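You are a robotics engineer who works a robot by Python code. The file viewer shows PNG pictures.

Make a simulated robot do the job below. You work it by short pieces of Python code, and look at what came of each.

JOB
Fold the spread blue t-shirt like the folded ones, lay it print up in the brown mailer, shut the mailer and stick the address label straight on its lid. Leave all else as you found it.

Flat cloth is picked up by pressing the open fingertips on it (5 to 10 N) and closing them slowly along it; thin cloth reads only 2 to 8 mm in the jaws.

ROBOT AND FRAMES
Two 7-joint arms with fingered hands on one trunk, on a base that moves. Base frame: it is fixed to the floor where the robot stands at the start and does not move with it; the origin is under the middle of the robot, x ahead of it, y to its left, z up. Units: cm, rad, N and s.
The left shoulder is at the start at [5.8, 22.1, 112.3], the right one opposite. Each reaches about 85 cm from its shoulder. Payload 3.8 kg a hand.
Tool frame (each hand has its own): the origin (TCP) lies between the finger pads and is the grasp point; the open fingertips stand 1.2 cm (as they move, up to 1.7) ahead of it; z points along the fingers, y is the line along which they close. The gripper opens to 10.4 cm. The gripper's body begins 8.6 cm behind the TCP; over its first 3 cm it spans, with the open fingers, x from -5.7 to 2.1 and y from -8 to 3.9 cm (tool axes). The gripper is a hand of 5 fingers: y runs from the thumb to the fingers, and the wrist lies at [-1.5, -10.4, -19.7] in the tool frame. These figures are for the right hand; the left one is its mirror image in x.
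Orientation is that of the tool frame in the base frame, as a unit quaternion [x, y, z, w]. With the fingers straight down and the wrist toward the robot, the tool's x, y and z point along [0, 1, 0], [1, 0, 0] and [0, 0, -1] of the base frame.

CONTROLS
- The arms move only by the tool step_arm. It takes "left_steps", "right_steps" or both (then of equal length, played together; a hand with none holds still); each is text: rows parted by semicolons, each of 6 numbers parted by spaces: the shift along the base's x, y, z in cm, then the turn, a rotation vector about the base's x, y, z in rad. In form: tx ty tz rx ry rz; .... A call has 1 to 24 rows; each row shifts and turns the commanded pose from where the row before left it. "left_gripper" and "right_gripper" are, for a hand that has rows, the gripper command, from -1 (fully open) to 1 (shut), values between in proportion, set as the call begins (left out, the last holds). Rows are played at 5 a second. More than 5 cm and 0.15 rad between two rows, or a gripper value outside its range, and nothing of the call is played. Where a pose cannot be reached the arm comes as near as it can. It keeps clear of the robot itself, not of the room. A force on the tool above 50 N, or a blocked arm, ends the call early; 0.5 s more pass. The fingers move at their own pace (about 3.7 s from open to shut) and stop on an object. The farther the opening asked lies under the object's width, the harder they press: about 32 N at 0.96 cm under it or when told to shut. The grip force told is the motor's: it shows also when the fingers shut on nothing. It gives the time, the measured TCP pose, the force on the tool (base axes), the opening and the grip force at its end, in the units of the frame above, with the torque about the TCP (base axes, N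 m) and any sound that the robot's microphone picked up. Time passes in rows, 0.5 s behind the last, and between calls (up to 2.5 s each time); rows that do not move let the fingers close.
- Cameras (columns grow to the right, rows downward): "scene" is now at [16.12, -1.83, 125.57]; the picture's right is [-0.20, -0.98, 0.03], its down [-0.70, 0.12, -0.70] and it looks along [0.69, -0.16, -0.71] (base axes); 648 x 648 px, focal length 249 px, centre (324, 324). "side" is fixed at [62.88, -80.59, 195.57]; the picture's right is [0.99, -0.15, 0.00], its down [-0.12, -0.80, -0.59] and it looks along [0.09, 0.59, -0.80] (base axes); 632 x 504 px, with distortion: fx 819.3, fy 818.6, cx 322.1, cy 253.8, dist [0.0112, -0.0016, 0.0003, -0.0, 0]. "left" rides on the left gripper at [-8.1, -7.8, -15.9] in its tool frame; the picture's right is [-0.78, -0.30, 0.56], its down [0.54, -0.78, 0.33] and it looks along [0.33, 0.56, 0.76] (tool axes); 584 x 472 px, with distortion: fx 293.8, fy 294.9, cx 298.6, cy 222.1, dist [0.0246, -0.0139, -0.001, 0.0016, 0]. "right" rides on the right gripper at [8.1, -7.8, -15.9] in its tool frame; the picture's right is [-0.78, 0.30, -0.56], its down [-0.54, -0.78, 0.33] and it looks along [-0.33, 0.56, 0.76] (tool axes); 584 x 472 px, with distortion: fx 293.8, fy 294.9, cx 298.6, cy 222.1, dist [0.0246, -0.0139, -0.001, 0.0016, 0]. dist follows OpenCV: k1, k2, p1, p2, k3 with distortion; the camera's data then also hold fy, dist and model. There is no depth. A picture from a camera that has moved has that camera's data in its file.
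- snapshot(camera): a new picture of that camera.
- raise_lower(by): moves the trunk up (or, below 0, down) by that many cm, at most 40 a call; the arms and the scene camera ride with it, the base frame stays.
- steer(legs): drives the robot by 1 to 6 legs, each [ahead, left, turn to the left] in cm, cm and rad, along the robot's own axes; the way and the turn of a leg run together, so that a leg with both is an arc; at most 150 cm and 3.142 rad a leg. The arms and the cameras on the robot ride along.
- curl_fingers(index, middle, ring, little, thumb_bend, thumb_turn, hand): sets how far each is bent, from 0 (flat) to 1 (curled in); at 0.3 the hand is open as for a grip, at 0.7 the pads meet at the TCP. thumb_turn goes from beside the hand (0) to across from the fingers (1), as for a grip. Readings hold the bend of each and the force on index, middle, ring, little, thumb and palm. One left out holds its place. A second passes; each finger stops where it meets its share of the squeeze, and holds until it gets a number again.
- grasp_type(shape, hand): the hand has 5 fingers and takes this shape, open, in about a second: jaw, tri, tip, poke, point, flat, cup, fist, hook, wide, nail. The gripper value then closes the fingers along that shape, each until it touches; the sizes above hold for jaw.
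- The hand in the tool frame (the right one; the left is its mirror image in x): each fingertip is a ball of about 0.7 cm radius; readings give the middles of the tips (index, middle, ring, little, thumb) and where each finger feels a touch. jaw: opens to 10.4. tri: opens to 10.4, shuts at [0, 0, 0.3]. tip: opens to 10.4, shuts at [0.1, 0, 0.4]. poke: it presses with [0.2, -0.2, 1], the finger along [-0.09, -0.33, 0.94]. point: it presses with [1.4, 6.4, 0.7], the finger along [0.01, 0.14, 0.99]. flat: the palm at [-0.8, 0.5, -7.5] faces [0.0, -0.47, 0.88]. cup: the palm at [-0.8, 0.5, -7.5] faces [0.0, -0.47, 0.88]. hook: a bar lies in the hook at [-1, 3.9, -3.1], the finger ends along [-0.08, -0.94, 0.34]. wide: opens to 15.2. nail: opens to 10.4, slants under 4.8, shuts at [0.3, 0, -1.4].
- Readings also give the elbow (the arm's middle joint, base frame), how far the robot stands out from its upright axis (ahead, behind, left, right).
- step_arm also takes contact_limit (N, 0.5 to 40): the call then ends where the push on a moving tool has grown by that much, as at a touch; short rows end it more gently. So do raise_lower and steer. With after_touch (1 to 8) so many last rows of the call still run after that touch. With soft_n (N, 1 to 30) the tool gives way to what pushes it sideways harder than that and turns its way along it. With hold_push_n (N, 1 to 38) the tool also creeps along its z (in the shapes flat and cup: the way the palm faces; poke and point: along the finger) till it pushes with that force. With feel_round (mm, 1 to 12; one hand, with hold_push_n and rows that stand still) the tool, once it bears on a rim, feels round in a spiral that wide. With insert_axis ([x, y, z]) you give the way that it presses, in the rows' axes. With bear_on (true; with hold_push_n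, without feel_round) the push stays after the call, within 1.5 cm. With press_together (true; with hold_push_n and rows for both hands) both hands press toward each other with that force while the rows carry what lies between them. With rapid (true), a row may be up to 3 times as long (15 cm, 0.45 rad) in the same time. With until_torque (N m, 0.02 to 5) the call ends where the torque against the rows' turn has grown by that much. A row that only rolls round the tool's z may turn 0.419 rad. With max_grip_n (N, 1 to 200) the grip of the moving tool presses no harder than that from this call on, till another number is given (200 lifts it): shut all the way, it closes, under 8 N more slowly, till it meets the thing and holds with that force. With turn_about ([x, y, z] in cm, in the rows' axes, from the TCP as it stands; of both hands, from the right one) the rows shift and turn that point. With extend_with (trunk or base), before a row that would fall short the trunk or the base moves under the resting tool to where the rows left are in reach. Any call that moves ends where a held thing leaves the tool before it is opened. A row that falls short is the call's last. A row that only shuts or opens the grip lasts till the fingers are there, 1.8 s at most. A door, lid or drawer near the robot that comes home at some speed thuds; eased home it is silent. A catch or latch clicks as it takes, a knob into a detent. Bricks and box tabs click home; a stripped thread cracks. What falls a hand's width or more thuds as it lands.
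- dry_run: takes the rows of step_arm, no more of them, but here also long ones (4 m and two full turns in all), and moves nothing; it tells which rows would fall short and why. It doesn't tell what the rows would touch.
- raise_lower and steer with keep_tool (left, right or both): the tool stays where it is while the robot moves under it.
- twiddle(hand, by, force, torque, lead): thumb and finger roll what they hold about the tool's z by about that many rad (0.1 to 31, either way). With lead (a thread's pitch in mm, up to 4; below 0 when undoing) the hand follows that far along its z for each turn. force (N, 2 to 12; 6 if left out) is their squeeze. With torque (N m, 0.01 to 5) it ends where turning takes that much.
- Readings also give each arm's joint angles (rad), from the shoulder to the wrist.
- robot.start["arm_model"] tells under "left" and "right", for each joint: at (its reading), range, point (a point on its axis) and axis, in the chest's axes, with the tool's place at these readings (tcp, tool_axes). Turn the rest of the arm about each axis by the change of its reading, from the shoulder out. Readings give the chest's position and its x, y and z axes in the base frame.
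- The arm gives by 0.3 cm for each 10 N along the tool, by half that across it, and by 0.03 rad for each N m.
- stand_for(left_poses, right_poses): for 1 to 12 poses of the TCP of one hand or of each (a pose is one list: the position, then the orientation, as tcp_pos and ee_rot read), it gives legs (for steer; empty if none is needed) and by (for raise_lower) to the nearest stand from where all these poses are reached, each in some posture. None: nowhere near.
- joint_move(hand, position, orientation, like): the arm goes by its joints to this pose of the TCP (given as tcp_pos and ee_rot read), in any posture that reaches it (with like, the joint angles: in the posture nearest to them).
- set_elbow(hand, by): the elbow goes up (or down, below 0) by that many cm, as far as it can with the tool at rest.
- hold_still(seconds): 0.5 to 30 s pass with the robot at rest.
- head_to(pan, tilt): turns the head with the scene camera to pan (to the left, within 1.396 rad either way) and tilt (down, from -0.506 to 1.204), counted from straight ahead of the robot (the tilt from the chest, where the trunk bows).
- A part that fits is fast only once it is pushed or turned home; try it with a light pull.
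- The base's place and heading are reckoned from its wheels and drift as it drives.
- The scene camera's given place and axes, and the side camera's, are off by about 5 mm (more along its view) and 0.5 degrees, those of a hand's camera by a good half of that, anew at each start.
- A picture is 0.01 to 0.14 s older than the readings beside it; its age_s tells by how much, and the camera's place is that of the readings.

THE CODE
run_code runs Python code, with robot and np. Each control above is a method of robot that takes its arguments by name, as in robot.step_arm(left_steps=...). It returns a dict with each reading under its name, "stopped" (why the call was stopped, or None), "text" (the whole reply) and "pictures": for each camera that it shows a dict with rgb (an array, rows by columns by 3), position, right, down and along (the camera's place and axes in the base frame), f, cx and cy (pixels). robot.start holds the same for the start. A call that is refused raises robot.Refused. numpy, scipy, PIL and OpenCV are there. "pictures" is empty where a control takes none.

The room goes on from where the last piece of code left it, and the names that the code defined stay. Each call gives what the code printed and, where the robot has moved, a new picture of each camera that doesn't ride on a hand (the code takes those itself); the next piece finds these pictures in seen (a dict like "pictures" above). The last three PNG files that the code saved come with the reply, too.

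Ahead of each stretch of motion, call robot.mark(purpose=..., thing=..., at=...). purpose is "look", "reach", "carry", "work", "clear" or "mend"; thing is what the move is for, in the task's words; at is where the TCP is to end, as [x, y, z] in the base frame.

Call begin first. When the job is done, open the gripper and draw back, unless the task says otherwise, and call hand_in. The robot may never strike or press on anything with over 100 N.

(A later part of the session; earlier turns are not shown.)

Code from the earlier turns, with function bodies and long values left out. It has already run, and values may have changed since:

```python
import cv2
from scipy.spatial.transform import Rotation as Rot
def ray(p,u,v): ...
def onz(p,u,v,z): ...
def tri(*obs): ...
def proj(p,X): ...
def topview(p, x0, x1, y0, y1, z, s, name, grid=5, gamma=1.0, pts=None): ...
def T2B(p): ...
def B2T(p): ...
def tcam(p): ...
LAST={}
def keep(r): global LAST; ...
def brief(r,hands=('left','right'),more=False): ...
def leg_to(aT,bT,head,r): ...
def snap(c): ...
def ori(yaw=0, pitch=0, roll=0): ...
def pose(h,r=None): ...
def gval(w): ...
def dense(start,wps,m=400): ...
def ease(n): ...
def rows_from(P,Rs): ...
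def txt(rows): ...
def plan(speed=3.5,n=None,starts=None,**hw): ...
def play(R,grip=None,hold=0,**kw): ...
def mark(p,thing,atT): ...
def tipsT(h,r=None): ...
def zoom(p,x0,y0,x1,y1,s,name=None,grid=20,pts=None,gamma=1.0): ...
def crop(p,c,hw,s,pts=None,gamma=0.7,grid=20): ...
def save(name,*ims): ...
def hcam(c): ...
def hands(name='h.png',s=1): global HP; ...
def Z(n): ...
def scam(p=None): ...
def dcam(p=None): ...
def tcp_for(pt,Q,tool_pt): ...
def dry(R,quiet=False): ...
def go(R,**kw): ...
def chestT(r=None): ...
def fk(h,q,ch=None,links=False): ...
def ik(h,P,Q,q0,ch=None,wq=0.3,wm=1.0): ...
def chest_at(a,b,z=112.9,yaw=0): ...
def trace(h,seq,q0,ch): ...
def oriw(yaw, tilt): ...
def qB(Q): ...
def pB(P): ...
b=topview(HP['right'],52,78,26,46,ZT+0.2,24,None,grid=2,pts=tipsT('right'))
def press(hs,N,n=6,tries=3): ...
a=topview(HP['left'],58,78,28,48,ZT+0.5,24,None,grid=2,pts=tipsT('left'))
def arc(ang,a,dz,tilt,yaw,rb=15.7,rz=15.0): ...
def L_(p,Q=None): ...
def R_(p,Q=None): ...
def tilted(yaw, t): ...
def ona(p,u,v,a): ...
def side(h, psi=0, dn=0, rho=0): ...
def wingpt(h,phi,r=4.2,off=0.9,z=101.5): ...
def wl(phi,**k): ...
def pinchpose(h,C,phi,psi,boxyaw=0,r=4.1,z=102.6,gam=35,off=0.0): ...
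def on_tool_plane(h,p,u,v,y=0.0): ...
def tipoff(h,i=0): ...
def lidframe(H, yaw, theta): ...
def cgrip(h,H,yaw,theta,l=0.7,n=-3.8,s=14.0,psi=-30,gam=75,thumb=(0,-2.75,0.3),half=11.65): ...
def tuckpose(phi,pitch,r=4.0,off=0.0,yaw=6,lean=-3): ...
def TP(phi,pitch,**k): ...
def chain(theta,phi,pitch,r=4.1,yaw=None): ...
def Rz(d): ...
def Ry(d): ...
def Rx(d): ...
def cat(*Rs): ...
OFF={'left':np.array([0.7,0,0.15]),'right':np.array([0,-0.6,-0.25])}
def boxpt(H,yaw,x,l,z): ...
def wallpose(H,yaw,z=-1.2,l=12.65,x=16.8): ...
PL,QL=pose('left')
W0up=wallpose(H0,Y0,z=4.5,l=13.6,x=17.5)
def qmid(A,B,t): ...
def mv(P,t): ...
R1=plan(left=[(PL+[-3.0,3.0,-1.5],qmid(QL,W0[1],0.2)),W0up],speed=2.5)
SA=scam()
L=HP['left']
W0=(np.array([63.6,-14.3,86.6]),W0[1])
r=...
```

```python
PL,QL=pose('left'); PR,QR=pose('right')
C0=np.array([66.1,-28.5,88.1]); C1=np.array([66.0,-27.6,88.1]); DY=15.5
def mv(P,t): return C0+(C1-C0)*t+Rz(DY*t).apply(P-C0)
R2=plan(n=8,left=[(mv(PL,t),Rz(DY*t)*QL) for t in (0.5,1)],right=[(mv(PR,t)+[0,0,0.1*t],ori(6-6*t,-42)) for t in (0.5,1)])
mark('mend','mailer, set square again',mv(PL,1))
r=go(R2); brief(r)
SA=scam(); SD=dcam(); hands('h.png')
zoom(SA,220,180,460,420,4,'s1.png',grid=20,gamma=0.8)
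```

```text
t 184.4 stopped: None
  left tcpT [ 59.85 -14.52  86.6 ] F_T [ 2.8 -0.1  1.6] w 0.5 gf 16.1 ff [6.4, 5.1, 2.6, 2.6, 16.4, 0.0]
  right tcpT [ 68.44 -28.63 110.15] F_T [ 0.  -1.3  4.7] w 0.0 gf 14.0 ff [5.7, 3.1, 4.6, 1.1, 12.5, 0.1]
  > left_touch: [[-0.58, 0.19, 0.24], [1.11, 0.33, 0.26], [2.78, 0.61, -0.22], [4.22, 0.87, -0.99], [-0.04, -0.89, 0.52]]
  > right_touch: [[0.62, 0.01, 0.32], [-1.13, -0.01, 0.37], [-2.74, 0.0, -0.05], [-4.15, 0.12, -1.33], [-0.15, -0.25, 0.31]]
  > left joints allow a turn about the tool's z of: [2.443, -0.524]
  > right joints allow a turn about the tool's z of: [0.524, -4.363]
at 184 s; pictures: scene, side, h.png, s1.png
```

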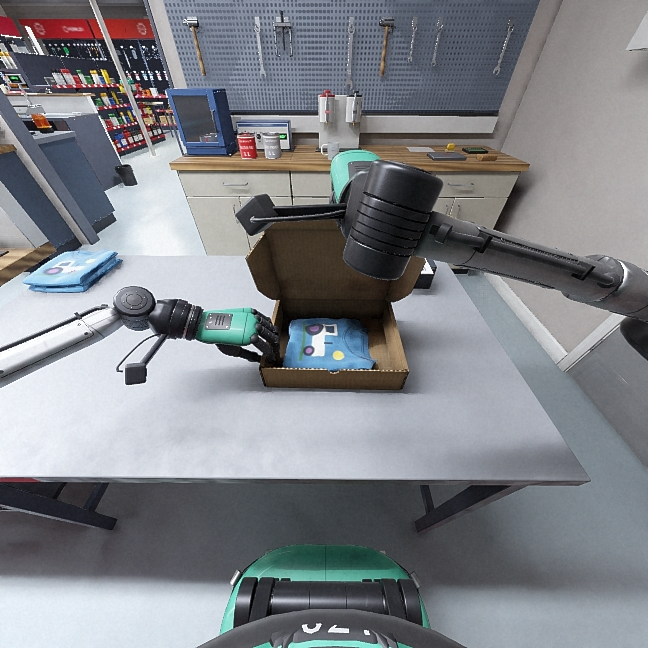

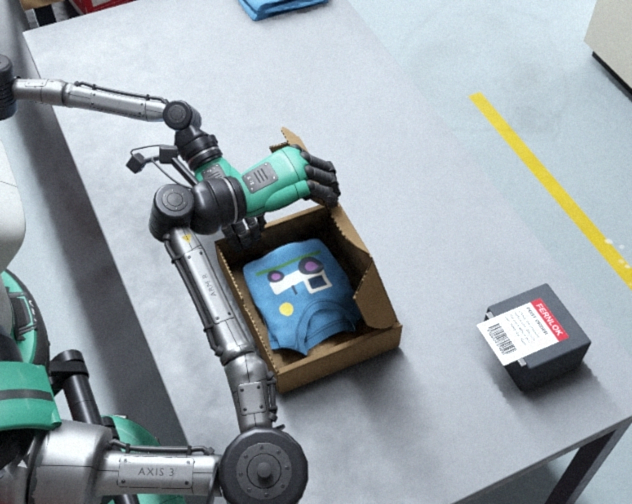

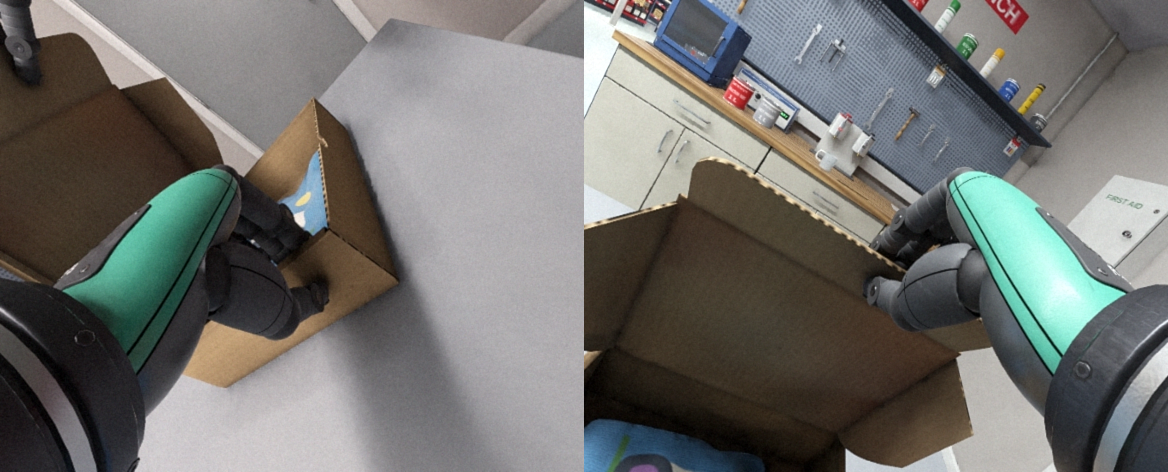

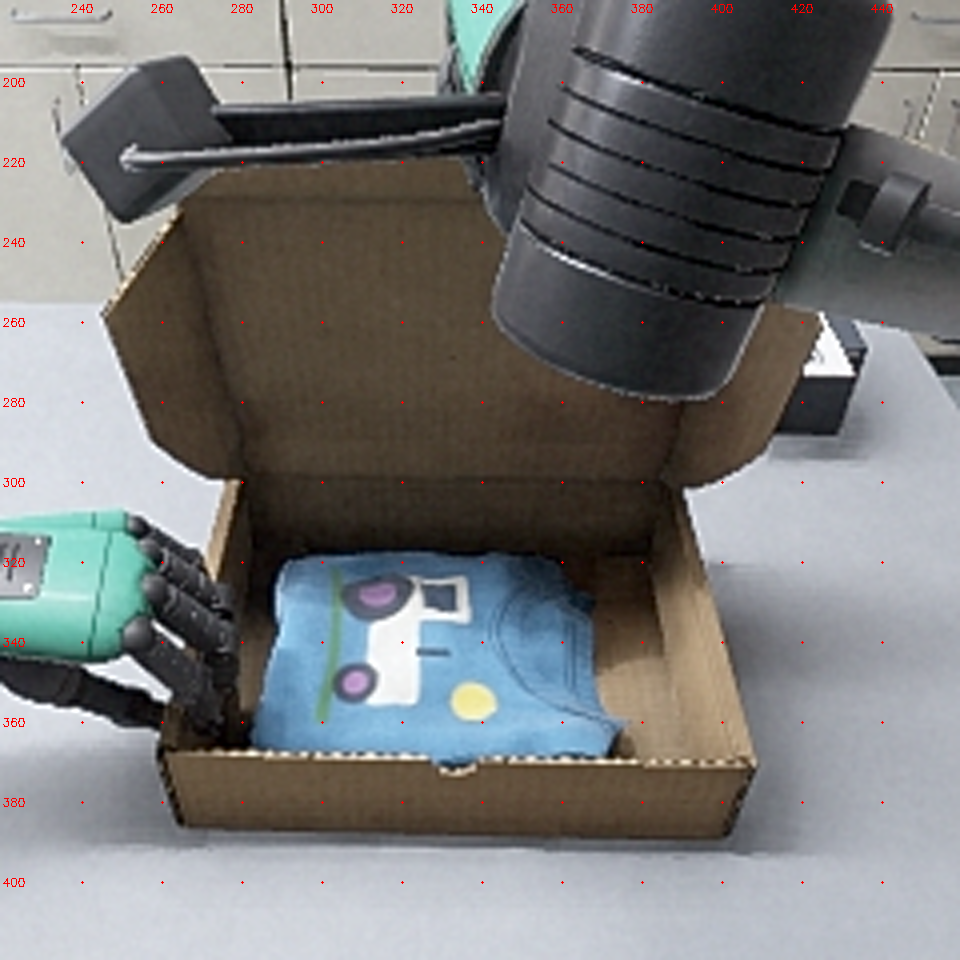

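```python
FL=onz(SA,259.5,367.5,88.1); FR=onz(SA,408.5,370,88.1)
def boxfrom(FL,FR,depth=19.65):
    d=FL-FR; yaw=np.degrees(np.arctan2(-d[0],d[1])); return (FL+FR)/2+Rz(yaw).apply([depth,0,0]),yaw
H1,Y1=boxfrom(FL,FR); print(FL,FR,H1,Y1)
HR=H1+OFF['right']
PR,QR=pose('right'); c=PR+QR.apply([0,0,0.3]); print('pinch',c,'D',np.linalg.norm(c-HR))
def foldpose(lean,beta,pitch,r=4.28,L=19.4):
    t=np.radians(lean); u=np.radians(lean+beta)
    p=HR+np.array([-(L*np.sin(t)+r*np.sin(u)),0,L*np.cos(t)+r*np.cos(u)]); p[1]=PR[1]
    Q=ori(0,pitch); return (tcp_for(p,Q,(0,0,0.3)),Q)
W=[foldpose(8,55,-56),foldpose(4,75,-70)]
print([w[0] for w in W])
mark('work','mailer tuck flap',foldpose(0,104,-85)[0])
r=go(plan(n=8,right=W),grip={'right':1},max_grip_n=28,contact_limit=26); brief(r)
SA=scam(); SD=dcam(); hands('h.png')
```

```text
[ 56.10682713 -14.43187241  88.1       ] [ 55.64818355 -40.34629051  88.1       ] [ 75.52442855 -27.73680045  88.1       ] -1.0139374333810172
pinch [ 68.63867303 -28.62388101 109.9270166 ] D 23.127704305116904
[array([ 68.76225119, -28.62627775, 109.17203774]), array([ 69.68788082, -28.62627775, 108.12201112])]
t 186.4 stopped: None
  left tcpT [ 59.81 -14.51  86.61] F_T [ 4.6 -0.4  0.4] w 0.47 gf 15.5 ff [6.5, 4.9, 2.5, 2.8, 15.7, 0.0]
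  right tcpT [ 69.47 -28.66 108.59] F_T [-2.1 -0.6 12.1] w 0.0 gf 28.4 ff [16.5, 9.3, 6.4, 0.9, 22.7, 0.1]
  > left_touch: [[-0.54, 0.18, 0.2], [1.15, 0.24, 0.27], [2.79, 0.52, -0.22], [4.16, 0.85, -1.04], [-0.02, -0.92, 0.49]]
  > right_touch: [[0.69, 0.13, 0.43], [-1.14, 0.15, 0.48], [-2.65, -0.01, 0.03], [-4.17, -0.07, -1.13], [-0.1, -0.24, 0.2]]
  > right joints allow a turn about the tool's z of: [1.745, -2.094]
at 186 s; pictures: scene, side, h.png
```

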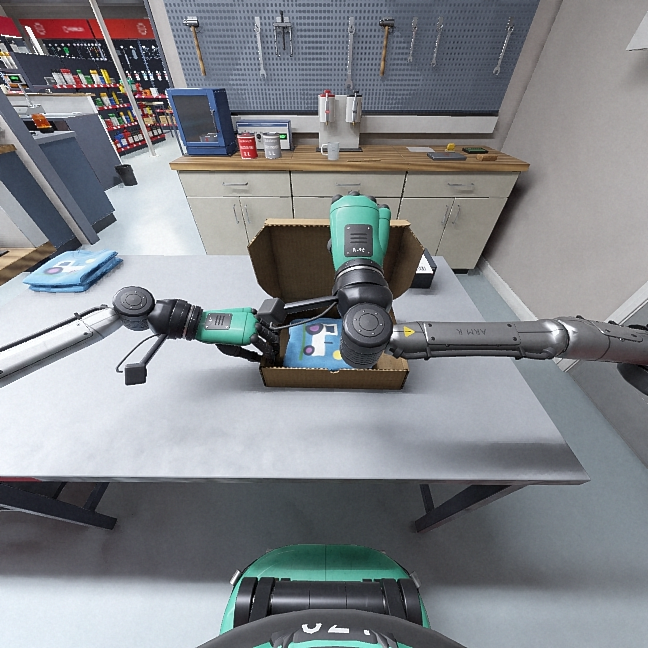

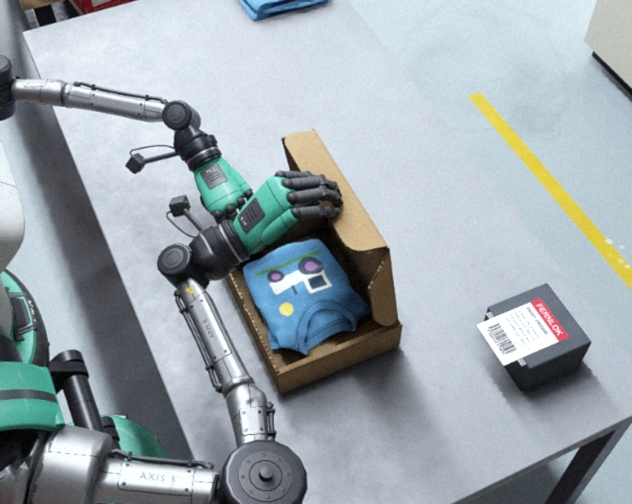

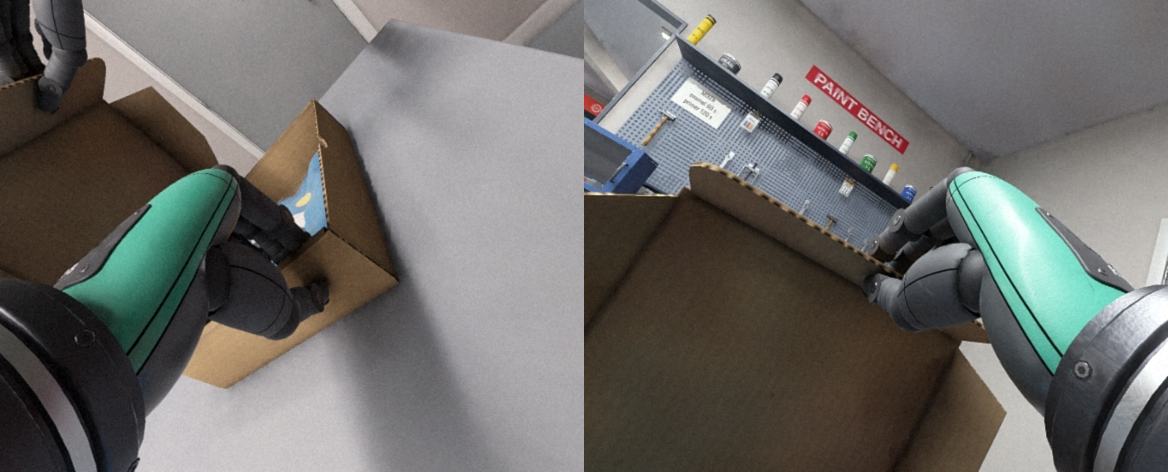

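```python
W=[foldpose(1.5,84,-76),foldpose(0,100,-84)]
print([w[0] for w in W])
r=go(plan(n=8,right=W),contact_limit=14); brief(r)
SA=scam(); SD=dcam(); hands('h.png')
zoom(SD,240,100,440,400,3.5,'s2.png',grid=20,gamma=0.8)
c=pose('right')[0]+pose('right')[1].apply([0,0,0.3]); D=np.linalg.norm((c-HR)[[0,2]]); print(D,np.degrees(np.arccos((D*D-19.4**2-4.28**2)/(2*19.4*4.28))))
```

```text
[array([ 70.45870084, -28.62627775, 107.6517336 ]), array([ 71.01109479, -28.62627775, 106.53814434])]
t 188.5 stopped: None
  left tcpT [ 59.81 -14.51  86.63] F_T [ 5.5 -1.3  0.3] w 0.5 gf 16.0 ff [6.4, 5.1, 2.6, 2.7, 15.1, 0.0]
  right tcpT [ 70.94 -28.65 106.99] F_T [-2.2 -1.  20.1] w 0.0 gf 28.0 ff [22.9, 17.5, 5.8, 0.3, 24.4, 0.0]
  > left_touch: [[-0.58, 0.17, 0.17], [1.08, 0.24, 0.28], [2.79, 0.55, -0.14], [4.13, 0.92, -0.94], [-0.02, -0.91, 0.52]]
  > right_touch: [[0.59, 0.26, 0.51], [-0.29, 0.5, 0.99], [-2.66, 0.14, 0.22], [-4.2, -0.21, -1.09], [0.08, -0.25, -0.16]]
  > right joints allow a turn about the tool's z of: [2.443, -3.491]
19.59055919167658 93.75943428843529
at 188 s; pictures: scene, side, h.png, s2.png
```

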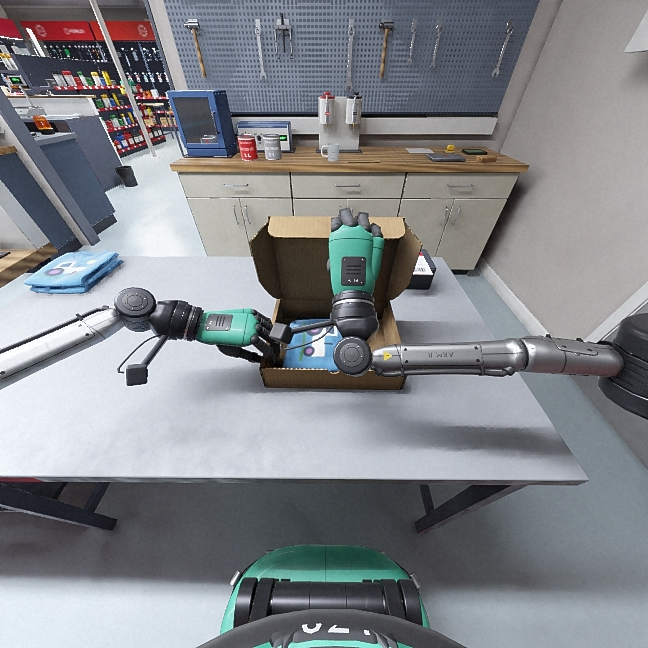

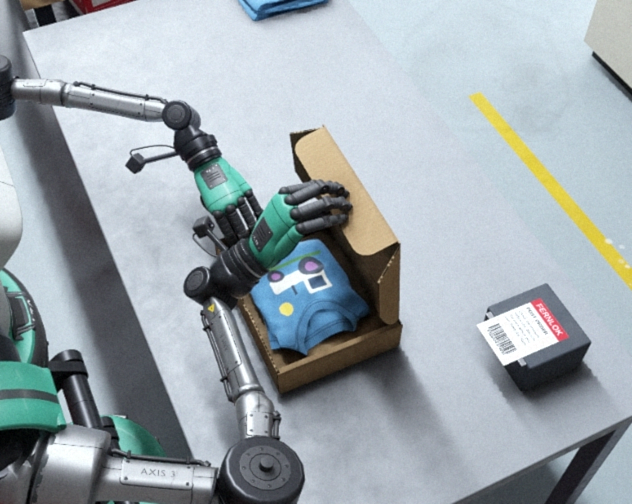

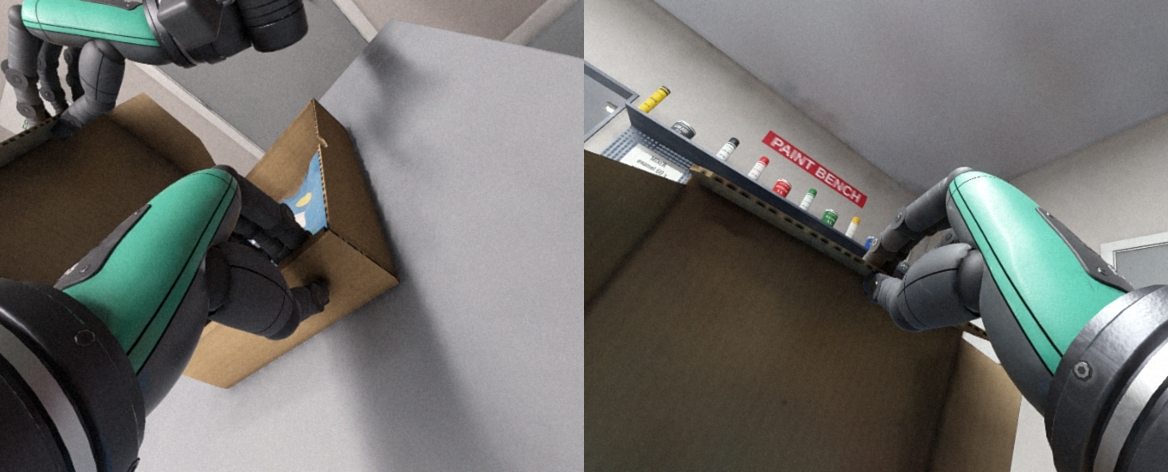

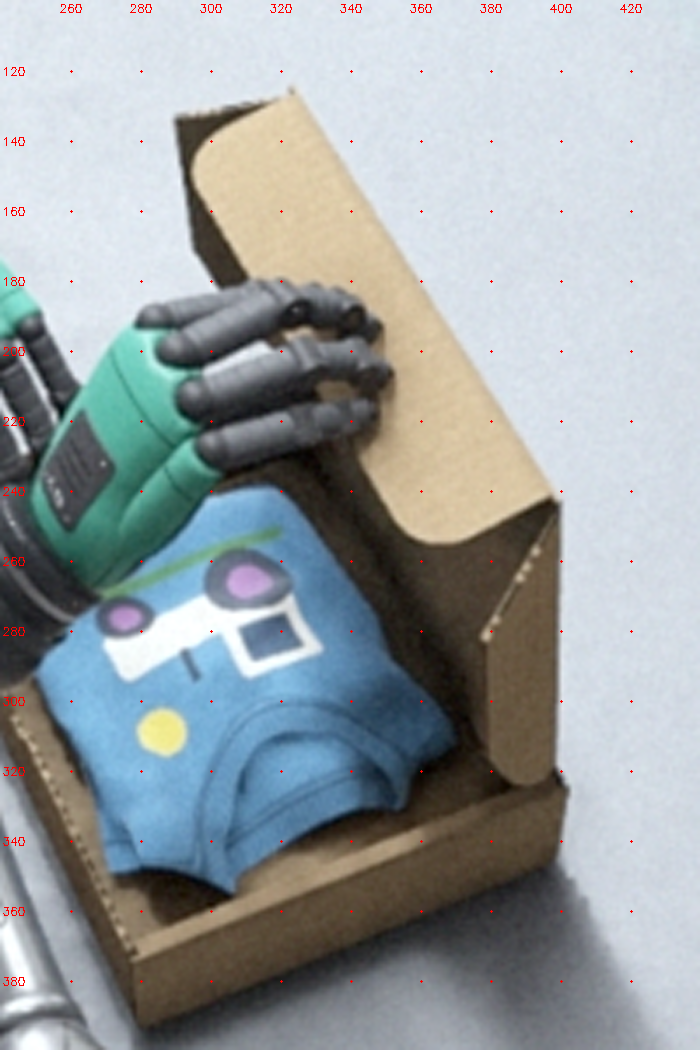

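```python
zoom(SA,235,195,435,315,5,'s1.png',grid=10,gamma=0.8)
zoom(HP['right'],60,120,330,330,4,'s2.png',grid=20,gamma=0.6)
print(tri((SA,270,217),(SD,324,126.5))); print(tri((SA,401,218),(SD,398.5,242)))
print(tipsT('right')); print(LAST['text'][:1800])
```

```text
(array([ 75.  , -15.89, 107.19]), [0.25, 0.25])
(array([ 74.98, -39.26, 106.94]), [0.12, 0.12])
[[ 71.42637094 -28.04360394 107.56723944]
 [ 71.50643897 -29.2554327  107.71876556]
 [ 70.99796526 -31.4025376  107.57878326]
 [ 69.62990548 -32.77585902 107.3379499 ]
 [ 71.06748955 -28.75104402 106.41587821]]
time_s: 188.5
left_tcp_pos: [61.47, 3.07, 86.63]
left_ee_rot: [0.963, 0.148, 0.117, 0.192]
left_contact_force: [5.6, 0.3, 0.3]
left_torque: [0.24, 0.04, -0.18]
left_gripper_width: 0.5
left_finger_force: 16.0
left_shape: jaw
left_bend: [0.7, 0.69, 0.67, 0.67, 0.65, 1.0]
left_finger forces: [6.4, 5.1, 2.6, 2.7, 15.1, 0.0]
left_fingertips: [[-0.78, 0.75, 0.36], [0.99, 0.8, 0.5], [2.85, 1.05, 0.0], [4.35, 1.24, -1.21], [-0.04, -1.33, 0.33]]
left_touch: [[-0.58, 0.17, 0.17], [1.08, 0.24, 0.28], [2.79, 0.55, -0.14], [4.13, 0.92, -0.94], [-0.02, -0.91, 0.52]]
left_joint angles: [0.929, 1.14, -0.97, 1.892, 2.173, -0.853, -1.356]
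left_elbow: [23.48, 28.78, 102.98]
right_tcp_pos: [76.15, -7.32, 106.99]
right_ee_rot: [0.444, 0.587, 0.544, 0.403]
right_contact_force: [-1.8, -1.6, 20.1]
right_torque: [0.05, -0.44, -0.03]
right_gripper_width: 0.0
right_finger_force: 28.0
right_shape: jaw
right_bend: [0.7, 0.68, 0.7, 0.72, 0.69, 1.0]
right_finger forces: [22.9, 17.5, 5.8, 0.3, 24.4, 0.0]
right_fingertips: [[0.61, 0.61, 0.44], [-0.6, 0.78, 0.51], [-2.75, 0.62, 0.02], [-4.13, 0.28, -1.32], [-0.11, -0.56, 0.18]]
right_touch: [[0.59, 0.26, 0.51], [-0.29, 0.5, 0.99], [-2.66, 0.14, 0.22], [-4.2, -0.21, -1.09], [0.08, -0.25, -0.16]]
right_joint angles: [1.463, 0.559, -1.719, 1.99, -0.904, -1.593, 1.766]
right_elbow: [60.61, -46.49, 104.61]
right joints allow a turn about the tool's z of: [2.443, -3.491]
trunk travel left (down, up): [-20.2, 25.5]
robot x, y, heading: [21.12, -21.59, 0.293]
stands out: [59.0, 39.0, 55.0, 41.0]
chest position: [22.45, -21.24, 112.92]
chest axes: [[0.9449, 0.2817, -0.1665], [-0.2856, 0.9583, 0.0002], [0.1597, 0.0473, 0.986]]
head pan, tilt: [0.002, 0.602]
at 188 s; pictures: s1.png, s2.png
```

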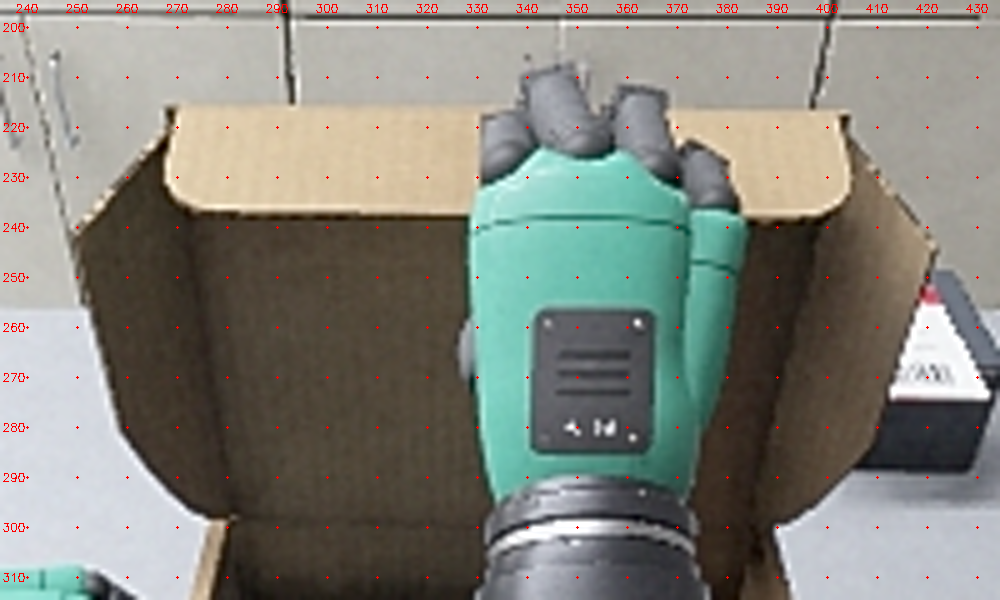

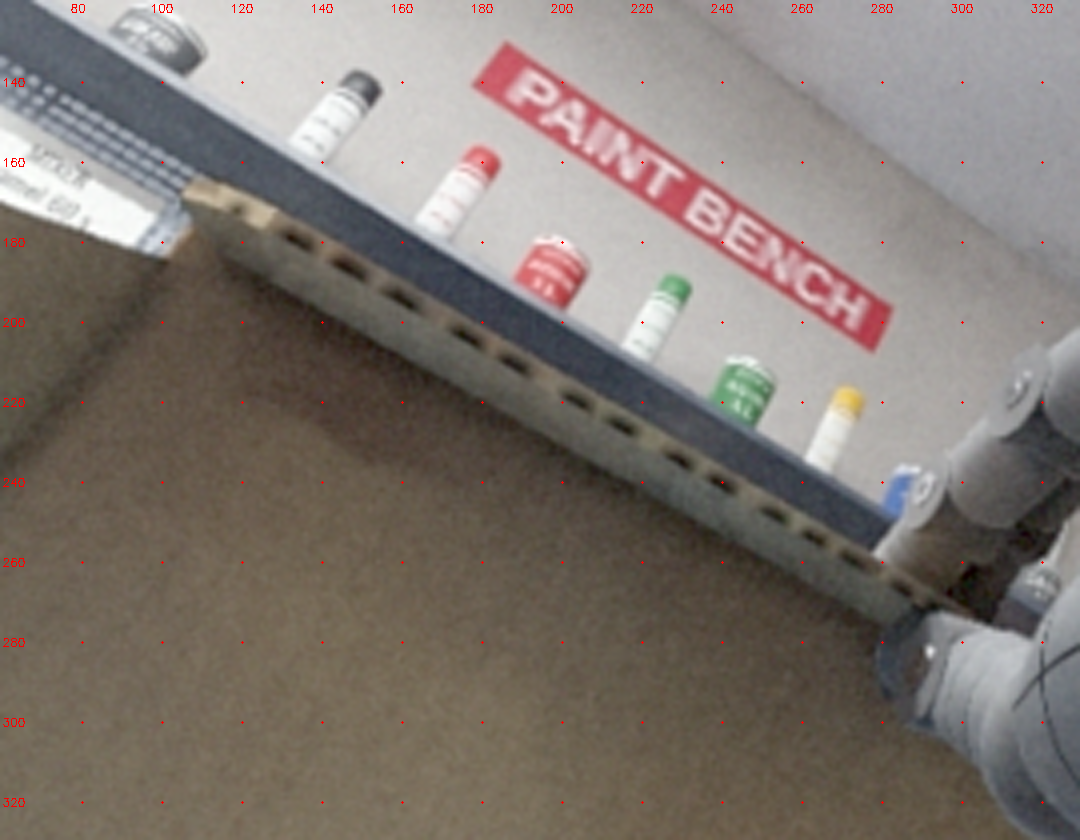

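```python
def ray(p,u,v):
    o=np.array(p['position'],float); q=onz(p,u,v,o[2]-10); d=q-o
    if np.dot(d,np.array(p['along']))<0: d=-d
    return o,d/np.linalg.norm(d)
def line_b(*obs):
    # line parallel to b seen in two views: intersect in the (a,z) plane
    A=[];B=[]
    for p,u,v in obs:
        o,d=ray(p,u,v); n=np.array([-d[2],d[0]]); n/=np.linalg.norm(n); A.append(n); B.append(n@o[[0,2]])
    return np.linalg.lstsq(np.array(A),np.array(B),rcond=None)[0]
tipl=line_b((SA,325,237.5),(SD,341,225.5)); cre=line_b((SA,325,216),(SD,361,183))
print(tipl,cre,np.linalg.norm(tipl-cre),np.degrees(np.arctan2(cre[0]-tipl[0],tipl[1]-cre[1])))
print('hinge',line_b((SA,330,298.5),(SD,401,324)))
```

```text
Traceback (most recent call last):
  File "code98", line 2, in ray
    o=np.array(p['position'],float); q=onz(p,u,v,o[2]-10); d=q-o
                                       ~~~^^^^^^^^^^^^^^^
  File "code2", line 11, in onz
    o,r=ray(p,u,v); return o+r*(z-o[2])/r[2]
        ~~~^^^^^^^
  File "code98", line 2, in ray
    o=np.array(p['position'],float); q=onz(p,u,v,o[2]-10); d=q-o
                                       ~~~^^^^^^^^^^^^^^^
  File "code2", line 11, in onz
    o,r=ray(p,u,v); return o+r*(z-o[2])/r[2]
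        ~~~^^^^^^^
RecursionError: maximum recursion depth exceeded
at 188 s; pictures: none, as the robot has not moved
```

```python
def ray(p,u,v):
    K=np.array([[p['f'],0,p['cx']],[0,p.get('fy',p['f']),p['cy']],[0,0,1]])
    d=np.array(p.get('dist',np.zeros(5)),float)
    q=cv2.undistortPoints(np.array([[[u,v]]],float),K,d)[0,0]
    r=q[0]*np.array(p['right'])+q[1]*np.array(p['down'])+np.array(p['along'])
    return np.array(p['position'],float), r/np.linalg.norm(r)
def line_b(*obs):
    A=[];B=[]
    for p,u,v in obs:
        o,d=ray(p,u,v); n=np.array([-d[2],d[0]]); n/=np.linalg.norm(n); A.append(n); B.append(n@o[[0,2]])
    return np.linalg.lstsq(np.array(A),np.array(B),rcond=None)[0]
tipl=line_b((SA,325,237.5),(SD,341,225.5)); cre=line_b((SA,325,216),(SD,361,183))
print(tipl,cre,np.linalg.norm(tipl-cre),np.degrees(np.arctan2(cre[0]-tipl[0],tipl[1]-cre[1])))
print('hinge',line_b((SA,330,298.5),(SD,401,324)))
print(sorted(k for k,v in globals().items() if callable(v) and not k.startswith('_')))
```

```text
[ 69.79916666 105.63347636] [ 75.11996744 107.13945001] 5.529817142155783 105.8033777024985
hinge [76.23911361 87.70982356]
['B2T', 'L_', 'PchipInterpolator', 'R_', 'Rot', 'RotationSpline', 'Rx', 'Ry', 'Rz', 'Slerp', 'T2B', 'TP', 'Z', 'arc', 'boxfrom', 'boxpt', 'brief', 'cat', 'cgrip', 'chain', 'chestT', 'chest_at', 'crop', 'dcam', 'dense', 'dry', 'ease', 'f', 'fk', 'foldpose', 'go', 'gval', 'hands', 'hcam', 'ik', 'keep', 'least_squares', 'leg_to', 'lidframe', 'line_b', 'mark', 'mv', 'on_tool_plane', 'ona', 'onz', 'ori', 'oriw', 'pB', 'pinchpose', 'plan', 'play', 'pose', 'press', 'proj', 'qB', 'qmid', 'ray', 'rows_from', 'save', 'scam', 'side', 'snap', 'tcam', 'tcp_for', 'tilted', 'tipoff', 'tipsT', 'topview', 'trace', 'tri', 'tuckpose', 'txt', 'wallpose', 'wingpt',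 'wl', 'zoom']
at 188 s; pictures: none, as the robot has not moved
```

```python
from scipy.spatial import cKDTree
def handpts(h,w):
    P=[]
    for x,dz in [(0.6,0.3),(-1.1,0.4),(-2.8,0),(-4.3,-1.5)]:
        a=np.array([x,w/2+0.7,dz]); m=np.array([x,w*0.3+3.0,dz-3.3]); k=np.array([x,2.8,-8.6])
        P+=[(a+(m-a)*t,0.75) for t in (0,.33,.66,1)]+[(m+(k-m)*t,0.9) for t in (.33,.66,1)]
    a=np.array([0,-w/2-0.7,0.3]); m=np.array([0,-w*0.3-2.6,-3]); k=np.array([0,-4.5,-8])
    P+=[(a+(m-a)*t,0.8) for t in (0,.33,.66,1)]+[(m+(k-m)*t,1.4) for t in (.33,.66,1)]
    for t in np.linspace(0,1,5):
        for x in (0,-1.8,-3.6): P.append((np.array([x,1.0,-9.5])*(1-t)+np.array([-1.5+x*0.2,-10.4,-19.7])*t,2.4+1.2*t))
    P.append((np.array([8.1,-7.8,-15.9]),3.0))
    X=np.array([p for p,_ in P]); r=np.array([q for _,q in P])
    if h=='left': X[:,0]*=-1
    return X,r
WS=[0.3,1.2,3,5,8,12,17,19]; WD=[0,2.0,3.8,4.9,5.6,5.6,5.6,0]
def boxcloud(H,yaw,theta,beta,wl_=70,wr_=57,parts='blwf'):
    O,F=lidframe(H,yaw,theta); P=[]
    if 'l' in parts: P+=[O+F.apply([[0,l,s] for l in np.linspace(-11.65,11.65,48) for s in np.linspace(0,19.4,40)])]
    if 'f' in parts: P+=[O+F.apply([[-r*np.sin(np.radians(beta)),l,19.4+r*np.cos(np.radians(beta))] for l in np.linspace(-11.3,11.3,46) for r in np.linspace(0,5.3,12)])]
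    if 'w' in parts:
        for sg,w in ((1,wl_),(-1,wr_)):
            P+=[O+F.apply([[-d*np.sin(np.radians(w)),sg*(11.65+d*np.cos(np.radians(w))),s] for s in np.linspace(0.3,19,40) for d in np.linspace(0,np.interp(s,WS,WD),12)])]
    if 'b' in parts:
        zs=np.linspace(-6,0,13)
        P+=[np.array(H)+Rz(yaw).apply([[-x,l,z] for x in np.linspace(0,19.7,40) for l in (-13,-12.3,12.3,13) for z in zs]+[[-x,l,z] for x in (0,19.7) for l in np.linspace(-13,13,53) for z in zs])]
    return cKDTree(np.vstack(P))
def walk(h,rows,start=None):
    P,Q=start or pose(h); P=np.array(P,float); out=[]
    for x in rows:
        P=P+B2Tv(x[:3]); Q=Rot.from_rotvec(B2Tv(x[3:]))*Q; out.append((P.copy(),Q))
    return out
```

```text
at 188 s; pictures: none, as the robot has not moved
```

```python
def walk(h,rows,start=None):
    P,Q=start or pose(h); P=np.array(P,float); out=[]
    for x in rows:
        P=P+np.array(B2T(x[:3])); Q=Rot.from_rotvec(B2T(x[3:]))*Q; out.append((P.copy(),Q))
    return out
def clear(h,seq,w,tree):
    out=[]
    for i,(P,Q) in enumerate(seq):
        X,r=handpts(h,w[i] if hasattr(w,'__len__') else w); W=P+Q.apply(X)
        out.append(round(float(min((tree.query(W-OFF[h])[0]-r).min(),(W[:,2]-r).min()-82.2)),1))
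    return out
OFF['left']=np.array([0.3,0.2,0.15])
PL,QL=pose('left'); PR,QR=pose('right')
TH0=8; T56=(0,-3.5,0.3)
preL=cgrip('left',H1+OFF['left'],Y1,TH0,l=7.0,n=-3.9,s=14.5,gam=65,thumb=T56)
preR=cgrip('right',H1+OFF['right'],Y1,TH0,l=7.0,n=-3.9,s=14.5,gam=65,thumb=T56)
print(preL[0],preR[0])
Ra=plan(n=4,right=[(PR+[-0.5,0,1.8],ori(0,-80))]); Ra['left']=np.zeros((4,6))
sR=(PR+[-0.5,0,1.8],ori(0,-80))
Rb=plan(speed=3.6,starts={'right':sR},
   right=[(np.array([66.3,-31,112.5]),qmid(sR[1],preR[1],0.12)),(np.array([67,-42,115]),qmid(sR[1],preR[1],0.5)),(np.array([71,-49,110]),qmid(sR[1],preR[1],0.85)),preR],
   left=[(PL+[0,1.5,5.5],QL),(np.array([63,-7,97]),qmid(QL,preL[1],0.45)),(np.array([69,-4.5,101]),qmid(QL,preL[1],0.85)),preL])
R=cat(Ra,Rb); n=len(R['left']); w=np.minimum(5.6,0.3+0.56*np.arange(1,n+1))
for th in (3,14):
    T=boxcloud(H1,Y1,th,64)
    for h in R: print(th,h,clear(h,walk(h,R[h]),w,T))
dry(R)
```

```text
[ 73.36659683 -10.35515162 102.63242961] [ 72.46015135 -45.42071682 102.23242961]
3 left [-0.3, -0.1, 0.2, 0.4, 0.7, 2.2, 4.1, 5.2, 4.5, 4.3, 4.7, 5.1, 5.3, 5.5, 5.7, 5.7, 5.9, 6.2, 5.1, 3.4, 2.6]
3 right [-0.6, -0.5, 0.4, 1.0, 1.1, 2.0, 3.3, 3.7, 4.1, 4.5, 4.8, 5.3, 6.0, 6.8, 7.7, 8.1, 8.1, 7.2, 4.7, 3.1, 2.4]
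14 left [-0.3, -0.1, 0.2, 0.4, 0.7, 2.2, 3.5, 2.7, 2.2, 2.8, 3.4, 4.0, 4.3, 4.5, 4.9, 5.5, 6.4, 7.1, 6.0, 4.5, 4.1]
14 right [-0.6, -0.5, -0.6, -0.6, -0.7, 0.3, 1.4, 2.0, 2.5, 3.1, 3.6, 4.3, 5.2, 6.3, 7.5, 8.7, 8.6, 8.2, 6.2, 4.5, 3.8]
dry 21 rows: every row is in reach
at 188 s; pictures: scene, side
```

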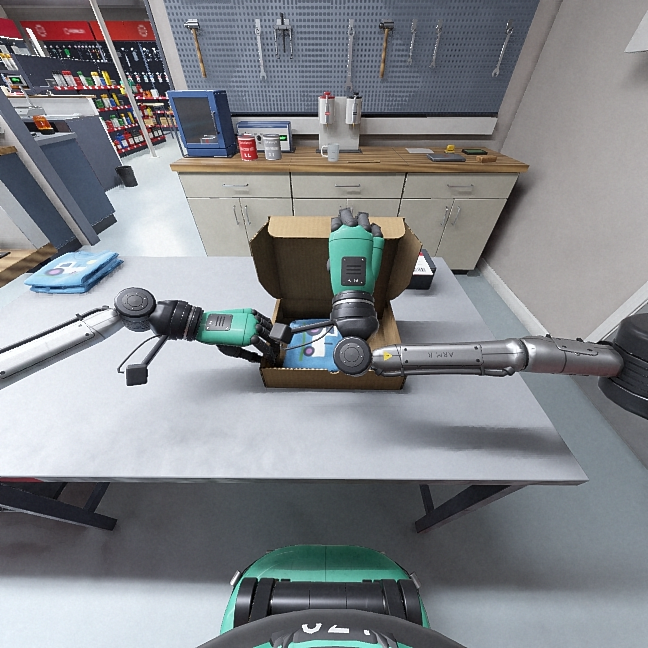

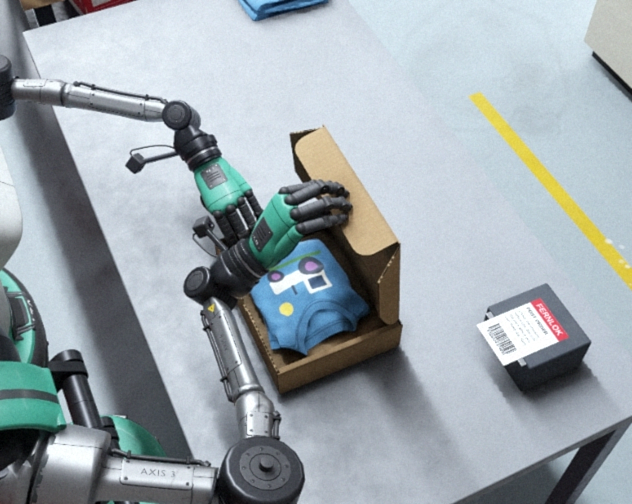

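```python
Ra=plan(n=4,right=[(PR+[-0.6,0,2.5],ori(0,-80))]); Ra['left']=np.zeros((4,6))
sR=(PR+[-0.6,0,1.6],ori(0,-80))
Rb=plan(speed=3.6,starts={'right':sR},
   right=[(np.array([64.8,-30,110.3]),qmid(sR[1],preR[1],0.08)),(np.array([65.5,-42,114.5]),qmid(sR[1],preR[1],0.5)),(np.array([70.5,-49,110]),qmid(sR[1],preR[1],0.85)),preR],
   left=[(PL+[0,1.5,5.5],QL),(np.array([63,-7,97]),qmid(QL,preL[1],0.45)),(np.array([69,-4.5,101]),qmid(QL,preL[1],0.85)),preL])
R=cat(Ra,Rb)
mark('reach','mailer side wings',preR[0])
r=go(R,grip={'left':gval(5.6),'right':gval(5.6)},max_grip_n=30); brief(r)
SA=scam(); SD=dcam(); hands('h.png')
zoom(SA,200,180,480,400,4,'s1.png',grid=20,gamma=0.8,pts=list(tipsT('left'))+list(tipsT('right')))
zoom(SD,220,90,460,410,3.5,'s2.png',grid=20,gamma=0.8,pts=list(tipsT('left'))+list(tipsT('right')))
```

```text
t 194.3 stopped: None
  left tcpT [ 73.42 -10.37 102.62] F_T [-0.2  0.3  0.5] w 5.53 gf 0.0 ff [0.0, 0.0, 0.1, 0.0, 0.0, 0.0]
  right tcpT [ 72.83 -45.35 102.08] F_T [ 0.2  0.6 -0.7] w 5.5 gf 0.0 ff [0.1, 0.0, 0.1, 0.0, 0.0, 0.0]
  > left joints allow a turn about the tool's z of: [0.698, -1.92]
  > right joints allow a turn about the tool's z of: [1.92, -0.698]
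at 194 s; pictures: scene, side, h.png, s1.png, s2.png
```

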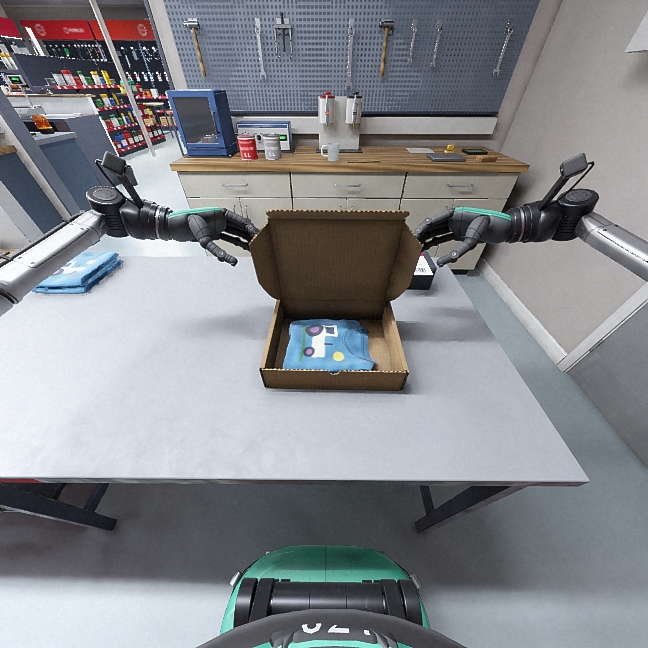

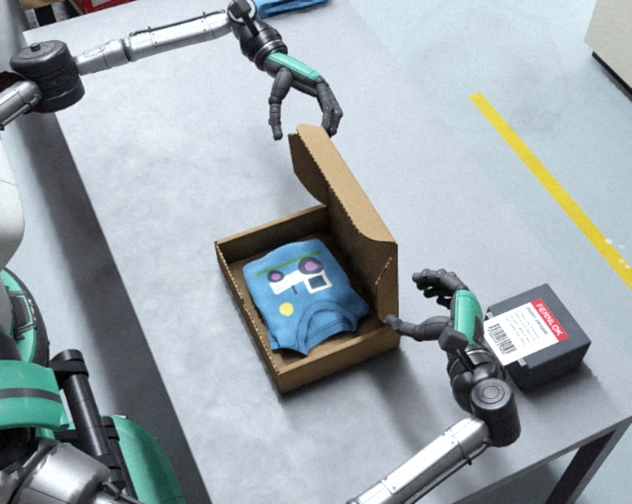

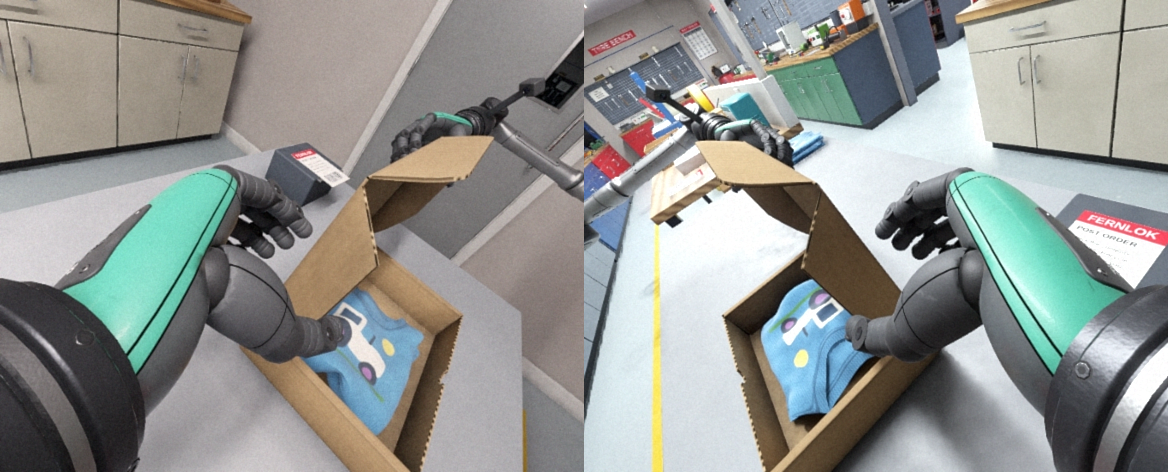

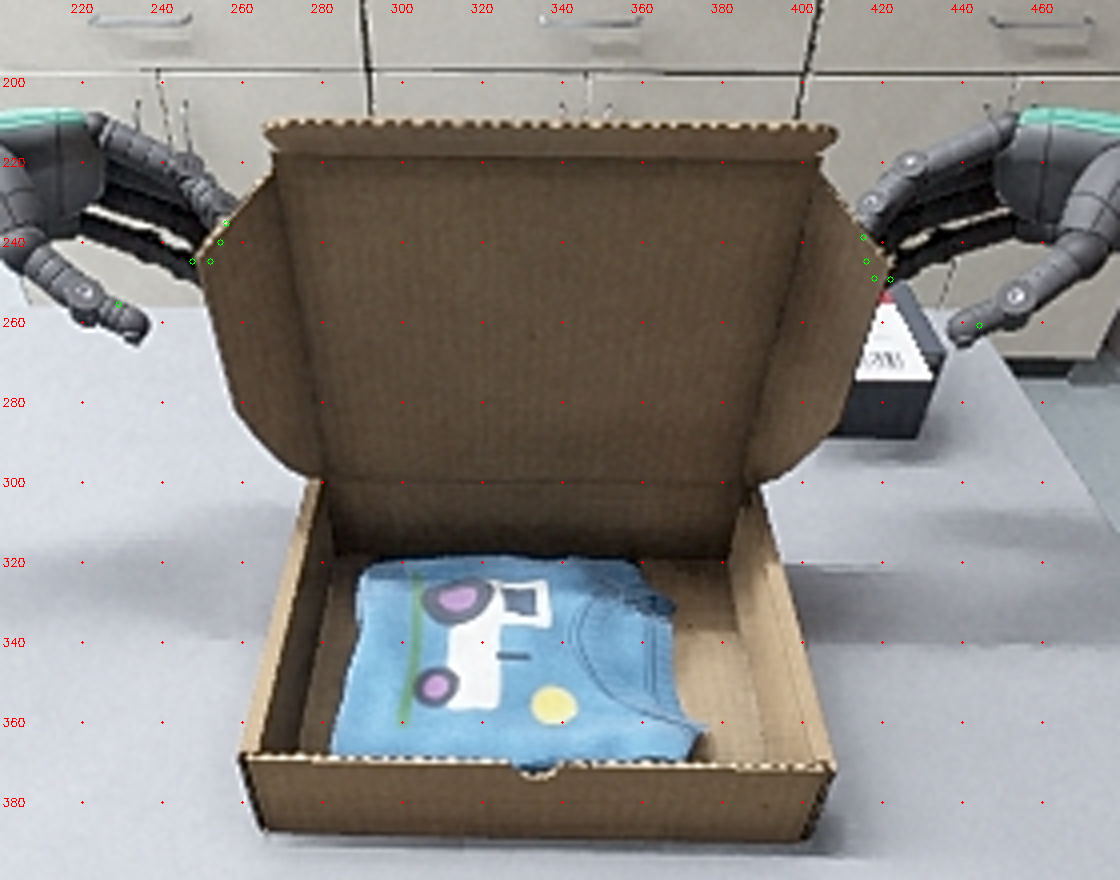

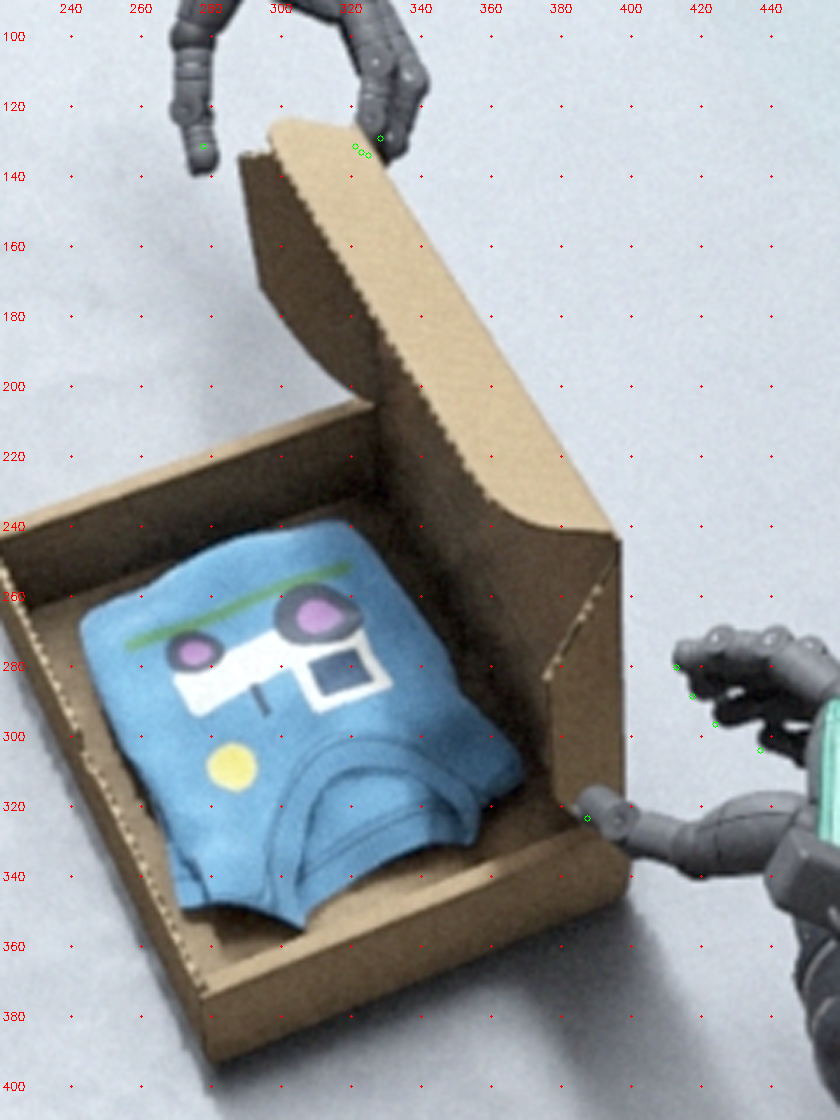

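```python
tl=tri((SA,232.5,261.5),(SD,277.5,135.5)); trr=tri((SA,440.5,262.5),(SD,388.5,319.5))
print('thumbs',tl,tipsT('left')[4].round(2),trr,tipsT('right')[4].round(2))
for nm,o in dict(cL=((SA,268,218),(SD,322,126)),cR=((SA,404.5,219),(SD,396,242)),wL=((SA,248.5,245),(SD,288,134)),wR=((SA,422.5,246.5),(SD,376,283.5)),FR=((SA,408.5,370.5),(SD,278.5,374))).items(): print(nm,tri(*o))
a=crop(HP['left'],(370,280),130,3.2,gamma=0.8); b=crop(HP['right'],(230,280),130,3.2,gamma=0.8); save('h.png',a,b)
```

```text
thumbs (array([ 70.13,  -9.05, 101.19]), [0.19, 0.19]) [ 70.26  -8.82 102.12] (array([ 70.09, -46.43, 101.08]), [0.18, 0.18]) [ 69.66 -46.96 101.49]
cL (array([ 74.82, -15.57, 107.13]), [0.22, 0.22])
cR (array([ 74.42, -39.51, 107.22]), [0.32, 0.32])
wL (array([ 70.61, -12.37, 104.2 ]), [0.3, 0.3])
wR (array([ 70.14, -42.38, 104.13]), [0.19, 0.19])
FR (array([ 56.12, -40.66,  87.53]), [0.03, 0.03])
Traceback (most recent call last):
  File "code104", line 4, in <module>
    a=crop(HP['left'],(370,280),130,3.2,gamma=0.8); b=crop(HP['right'],(230,280),130,3.2,gamma=0.8); save('h.png',a,b)
  File "code11", line 20, in crop
    u,v=proj(p,c)[0]; H,W=p['rgb'].shape[:2]
        ~~~~^^^^^
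  File "code2", line 19, in proj
    X=np.atleast_2d(np.array(X,float))-np.array(p['position'])
      ~~~~~~~~~~~~~~~~~~~~~~~~~~~~~~~~^~~~~~~~~~~~~~~~~~~~~~~~
ValueError: operands could not be broadcast together with shapes (1,2) (3,)
at 194 s; pictures: none, as the robot has not moved
```

```python
HT=np.array([76.0,-27.55,87.65]); YT=-1.0
HA={'left':HT+[0.13,0.23,0.8],'right':HT+[-0.43,-0.53,0.45]}
def keypts(H,yaw,theta,beta=66,wl_=55,wr_=55):
    O,F=lidframe(H,yaw,theta); P=[]
    for sg,w in ((1,wl_),(-1,wr_)):
        c,s_=np.cos(np.radians(w)),np.sin(np.radians(w))
        P+=[O+F.apply([0,sg*11.8,19.4]),O+F.apply([-5.5*s_,sg*(11.8+5.5*c),16.9]),O+F.apply([-5.5*s_,sg*(11.8+5.5*c),7.5])]
        P+=[np.array(H)+Rz(yaw).apply([-x,sg*13,0]) for x in (0,19.7)]
        P+=[O+F.apply([-5.3*np.sin(np.radians(beta)),sg*9.5,19.4+5.3*np.cos(np.radians(beta))])]
    return P
a=zoom(HP['left'],230,120,490,472,2.6,grid=40,gamma=0.8,pts=keypts(HA['left'],YT,4)+list(tipsT('left')))
b=zoom(HP['right'],100,120,360,472,2.6,grid=40,gamma=0.8,pts=keypts(HA['right'],YT,4)+list(tipsT('right')))
save('h.png',a,b)
```

```text
at 194 s; pictures: h.png
```

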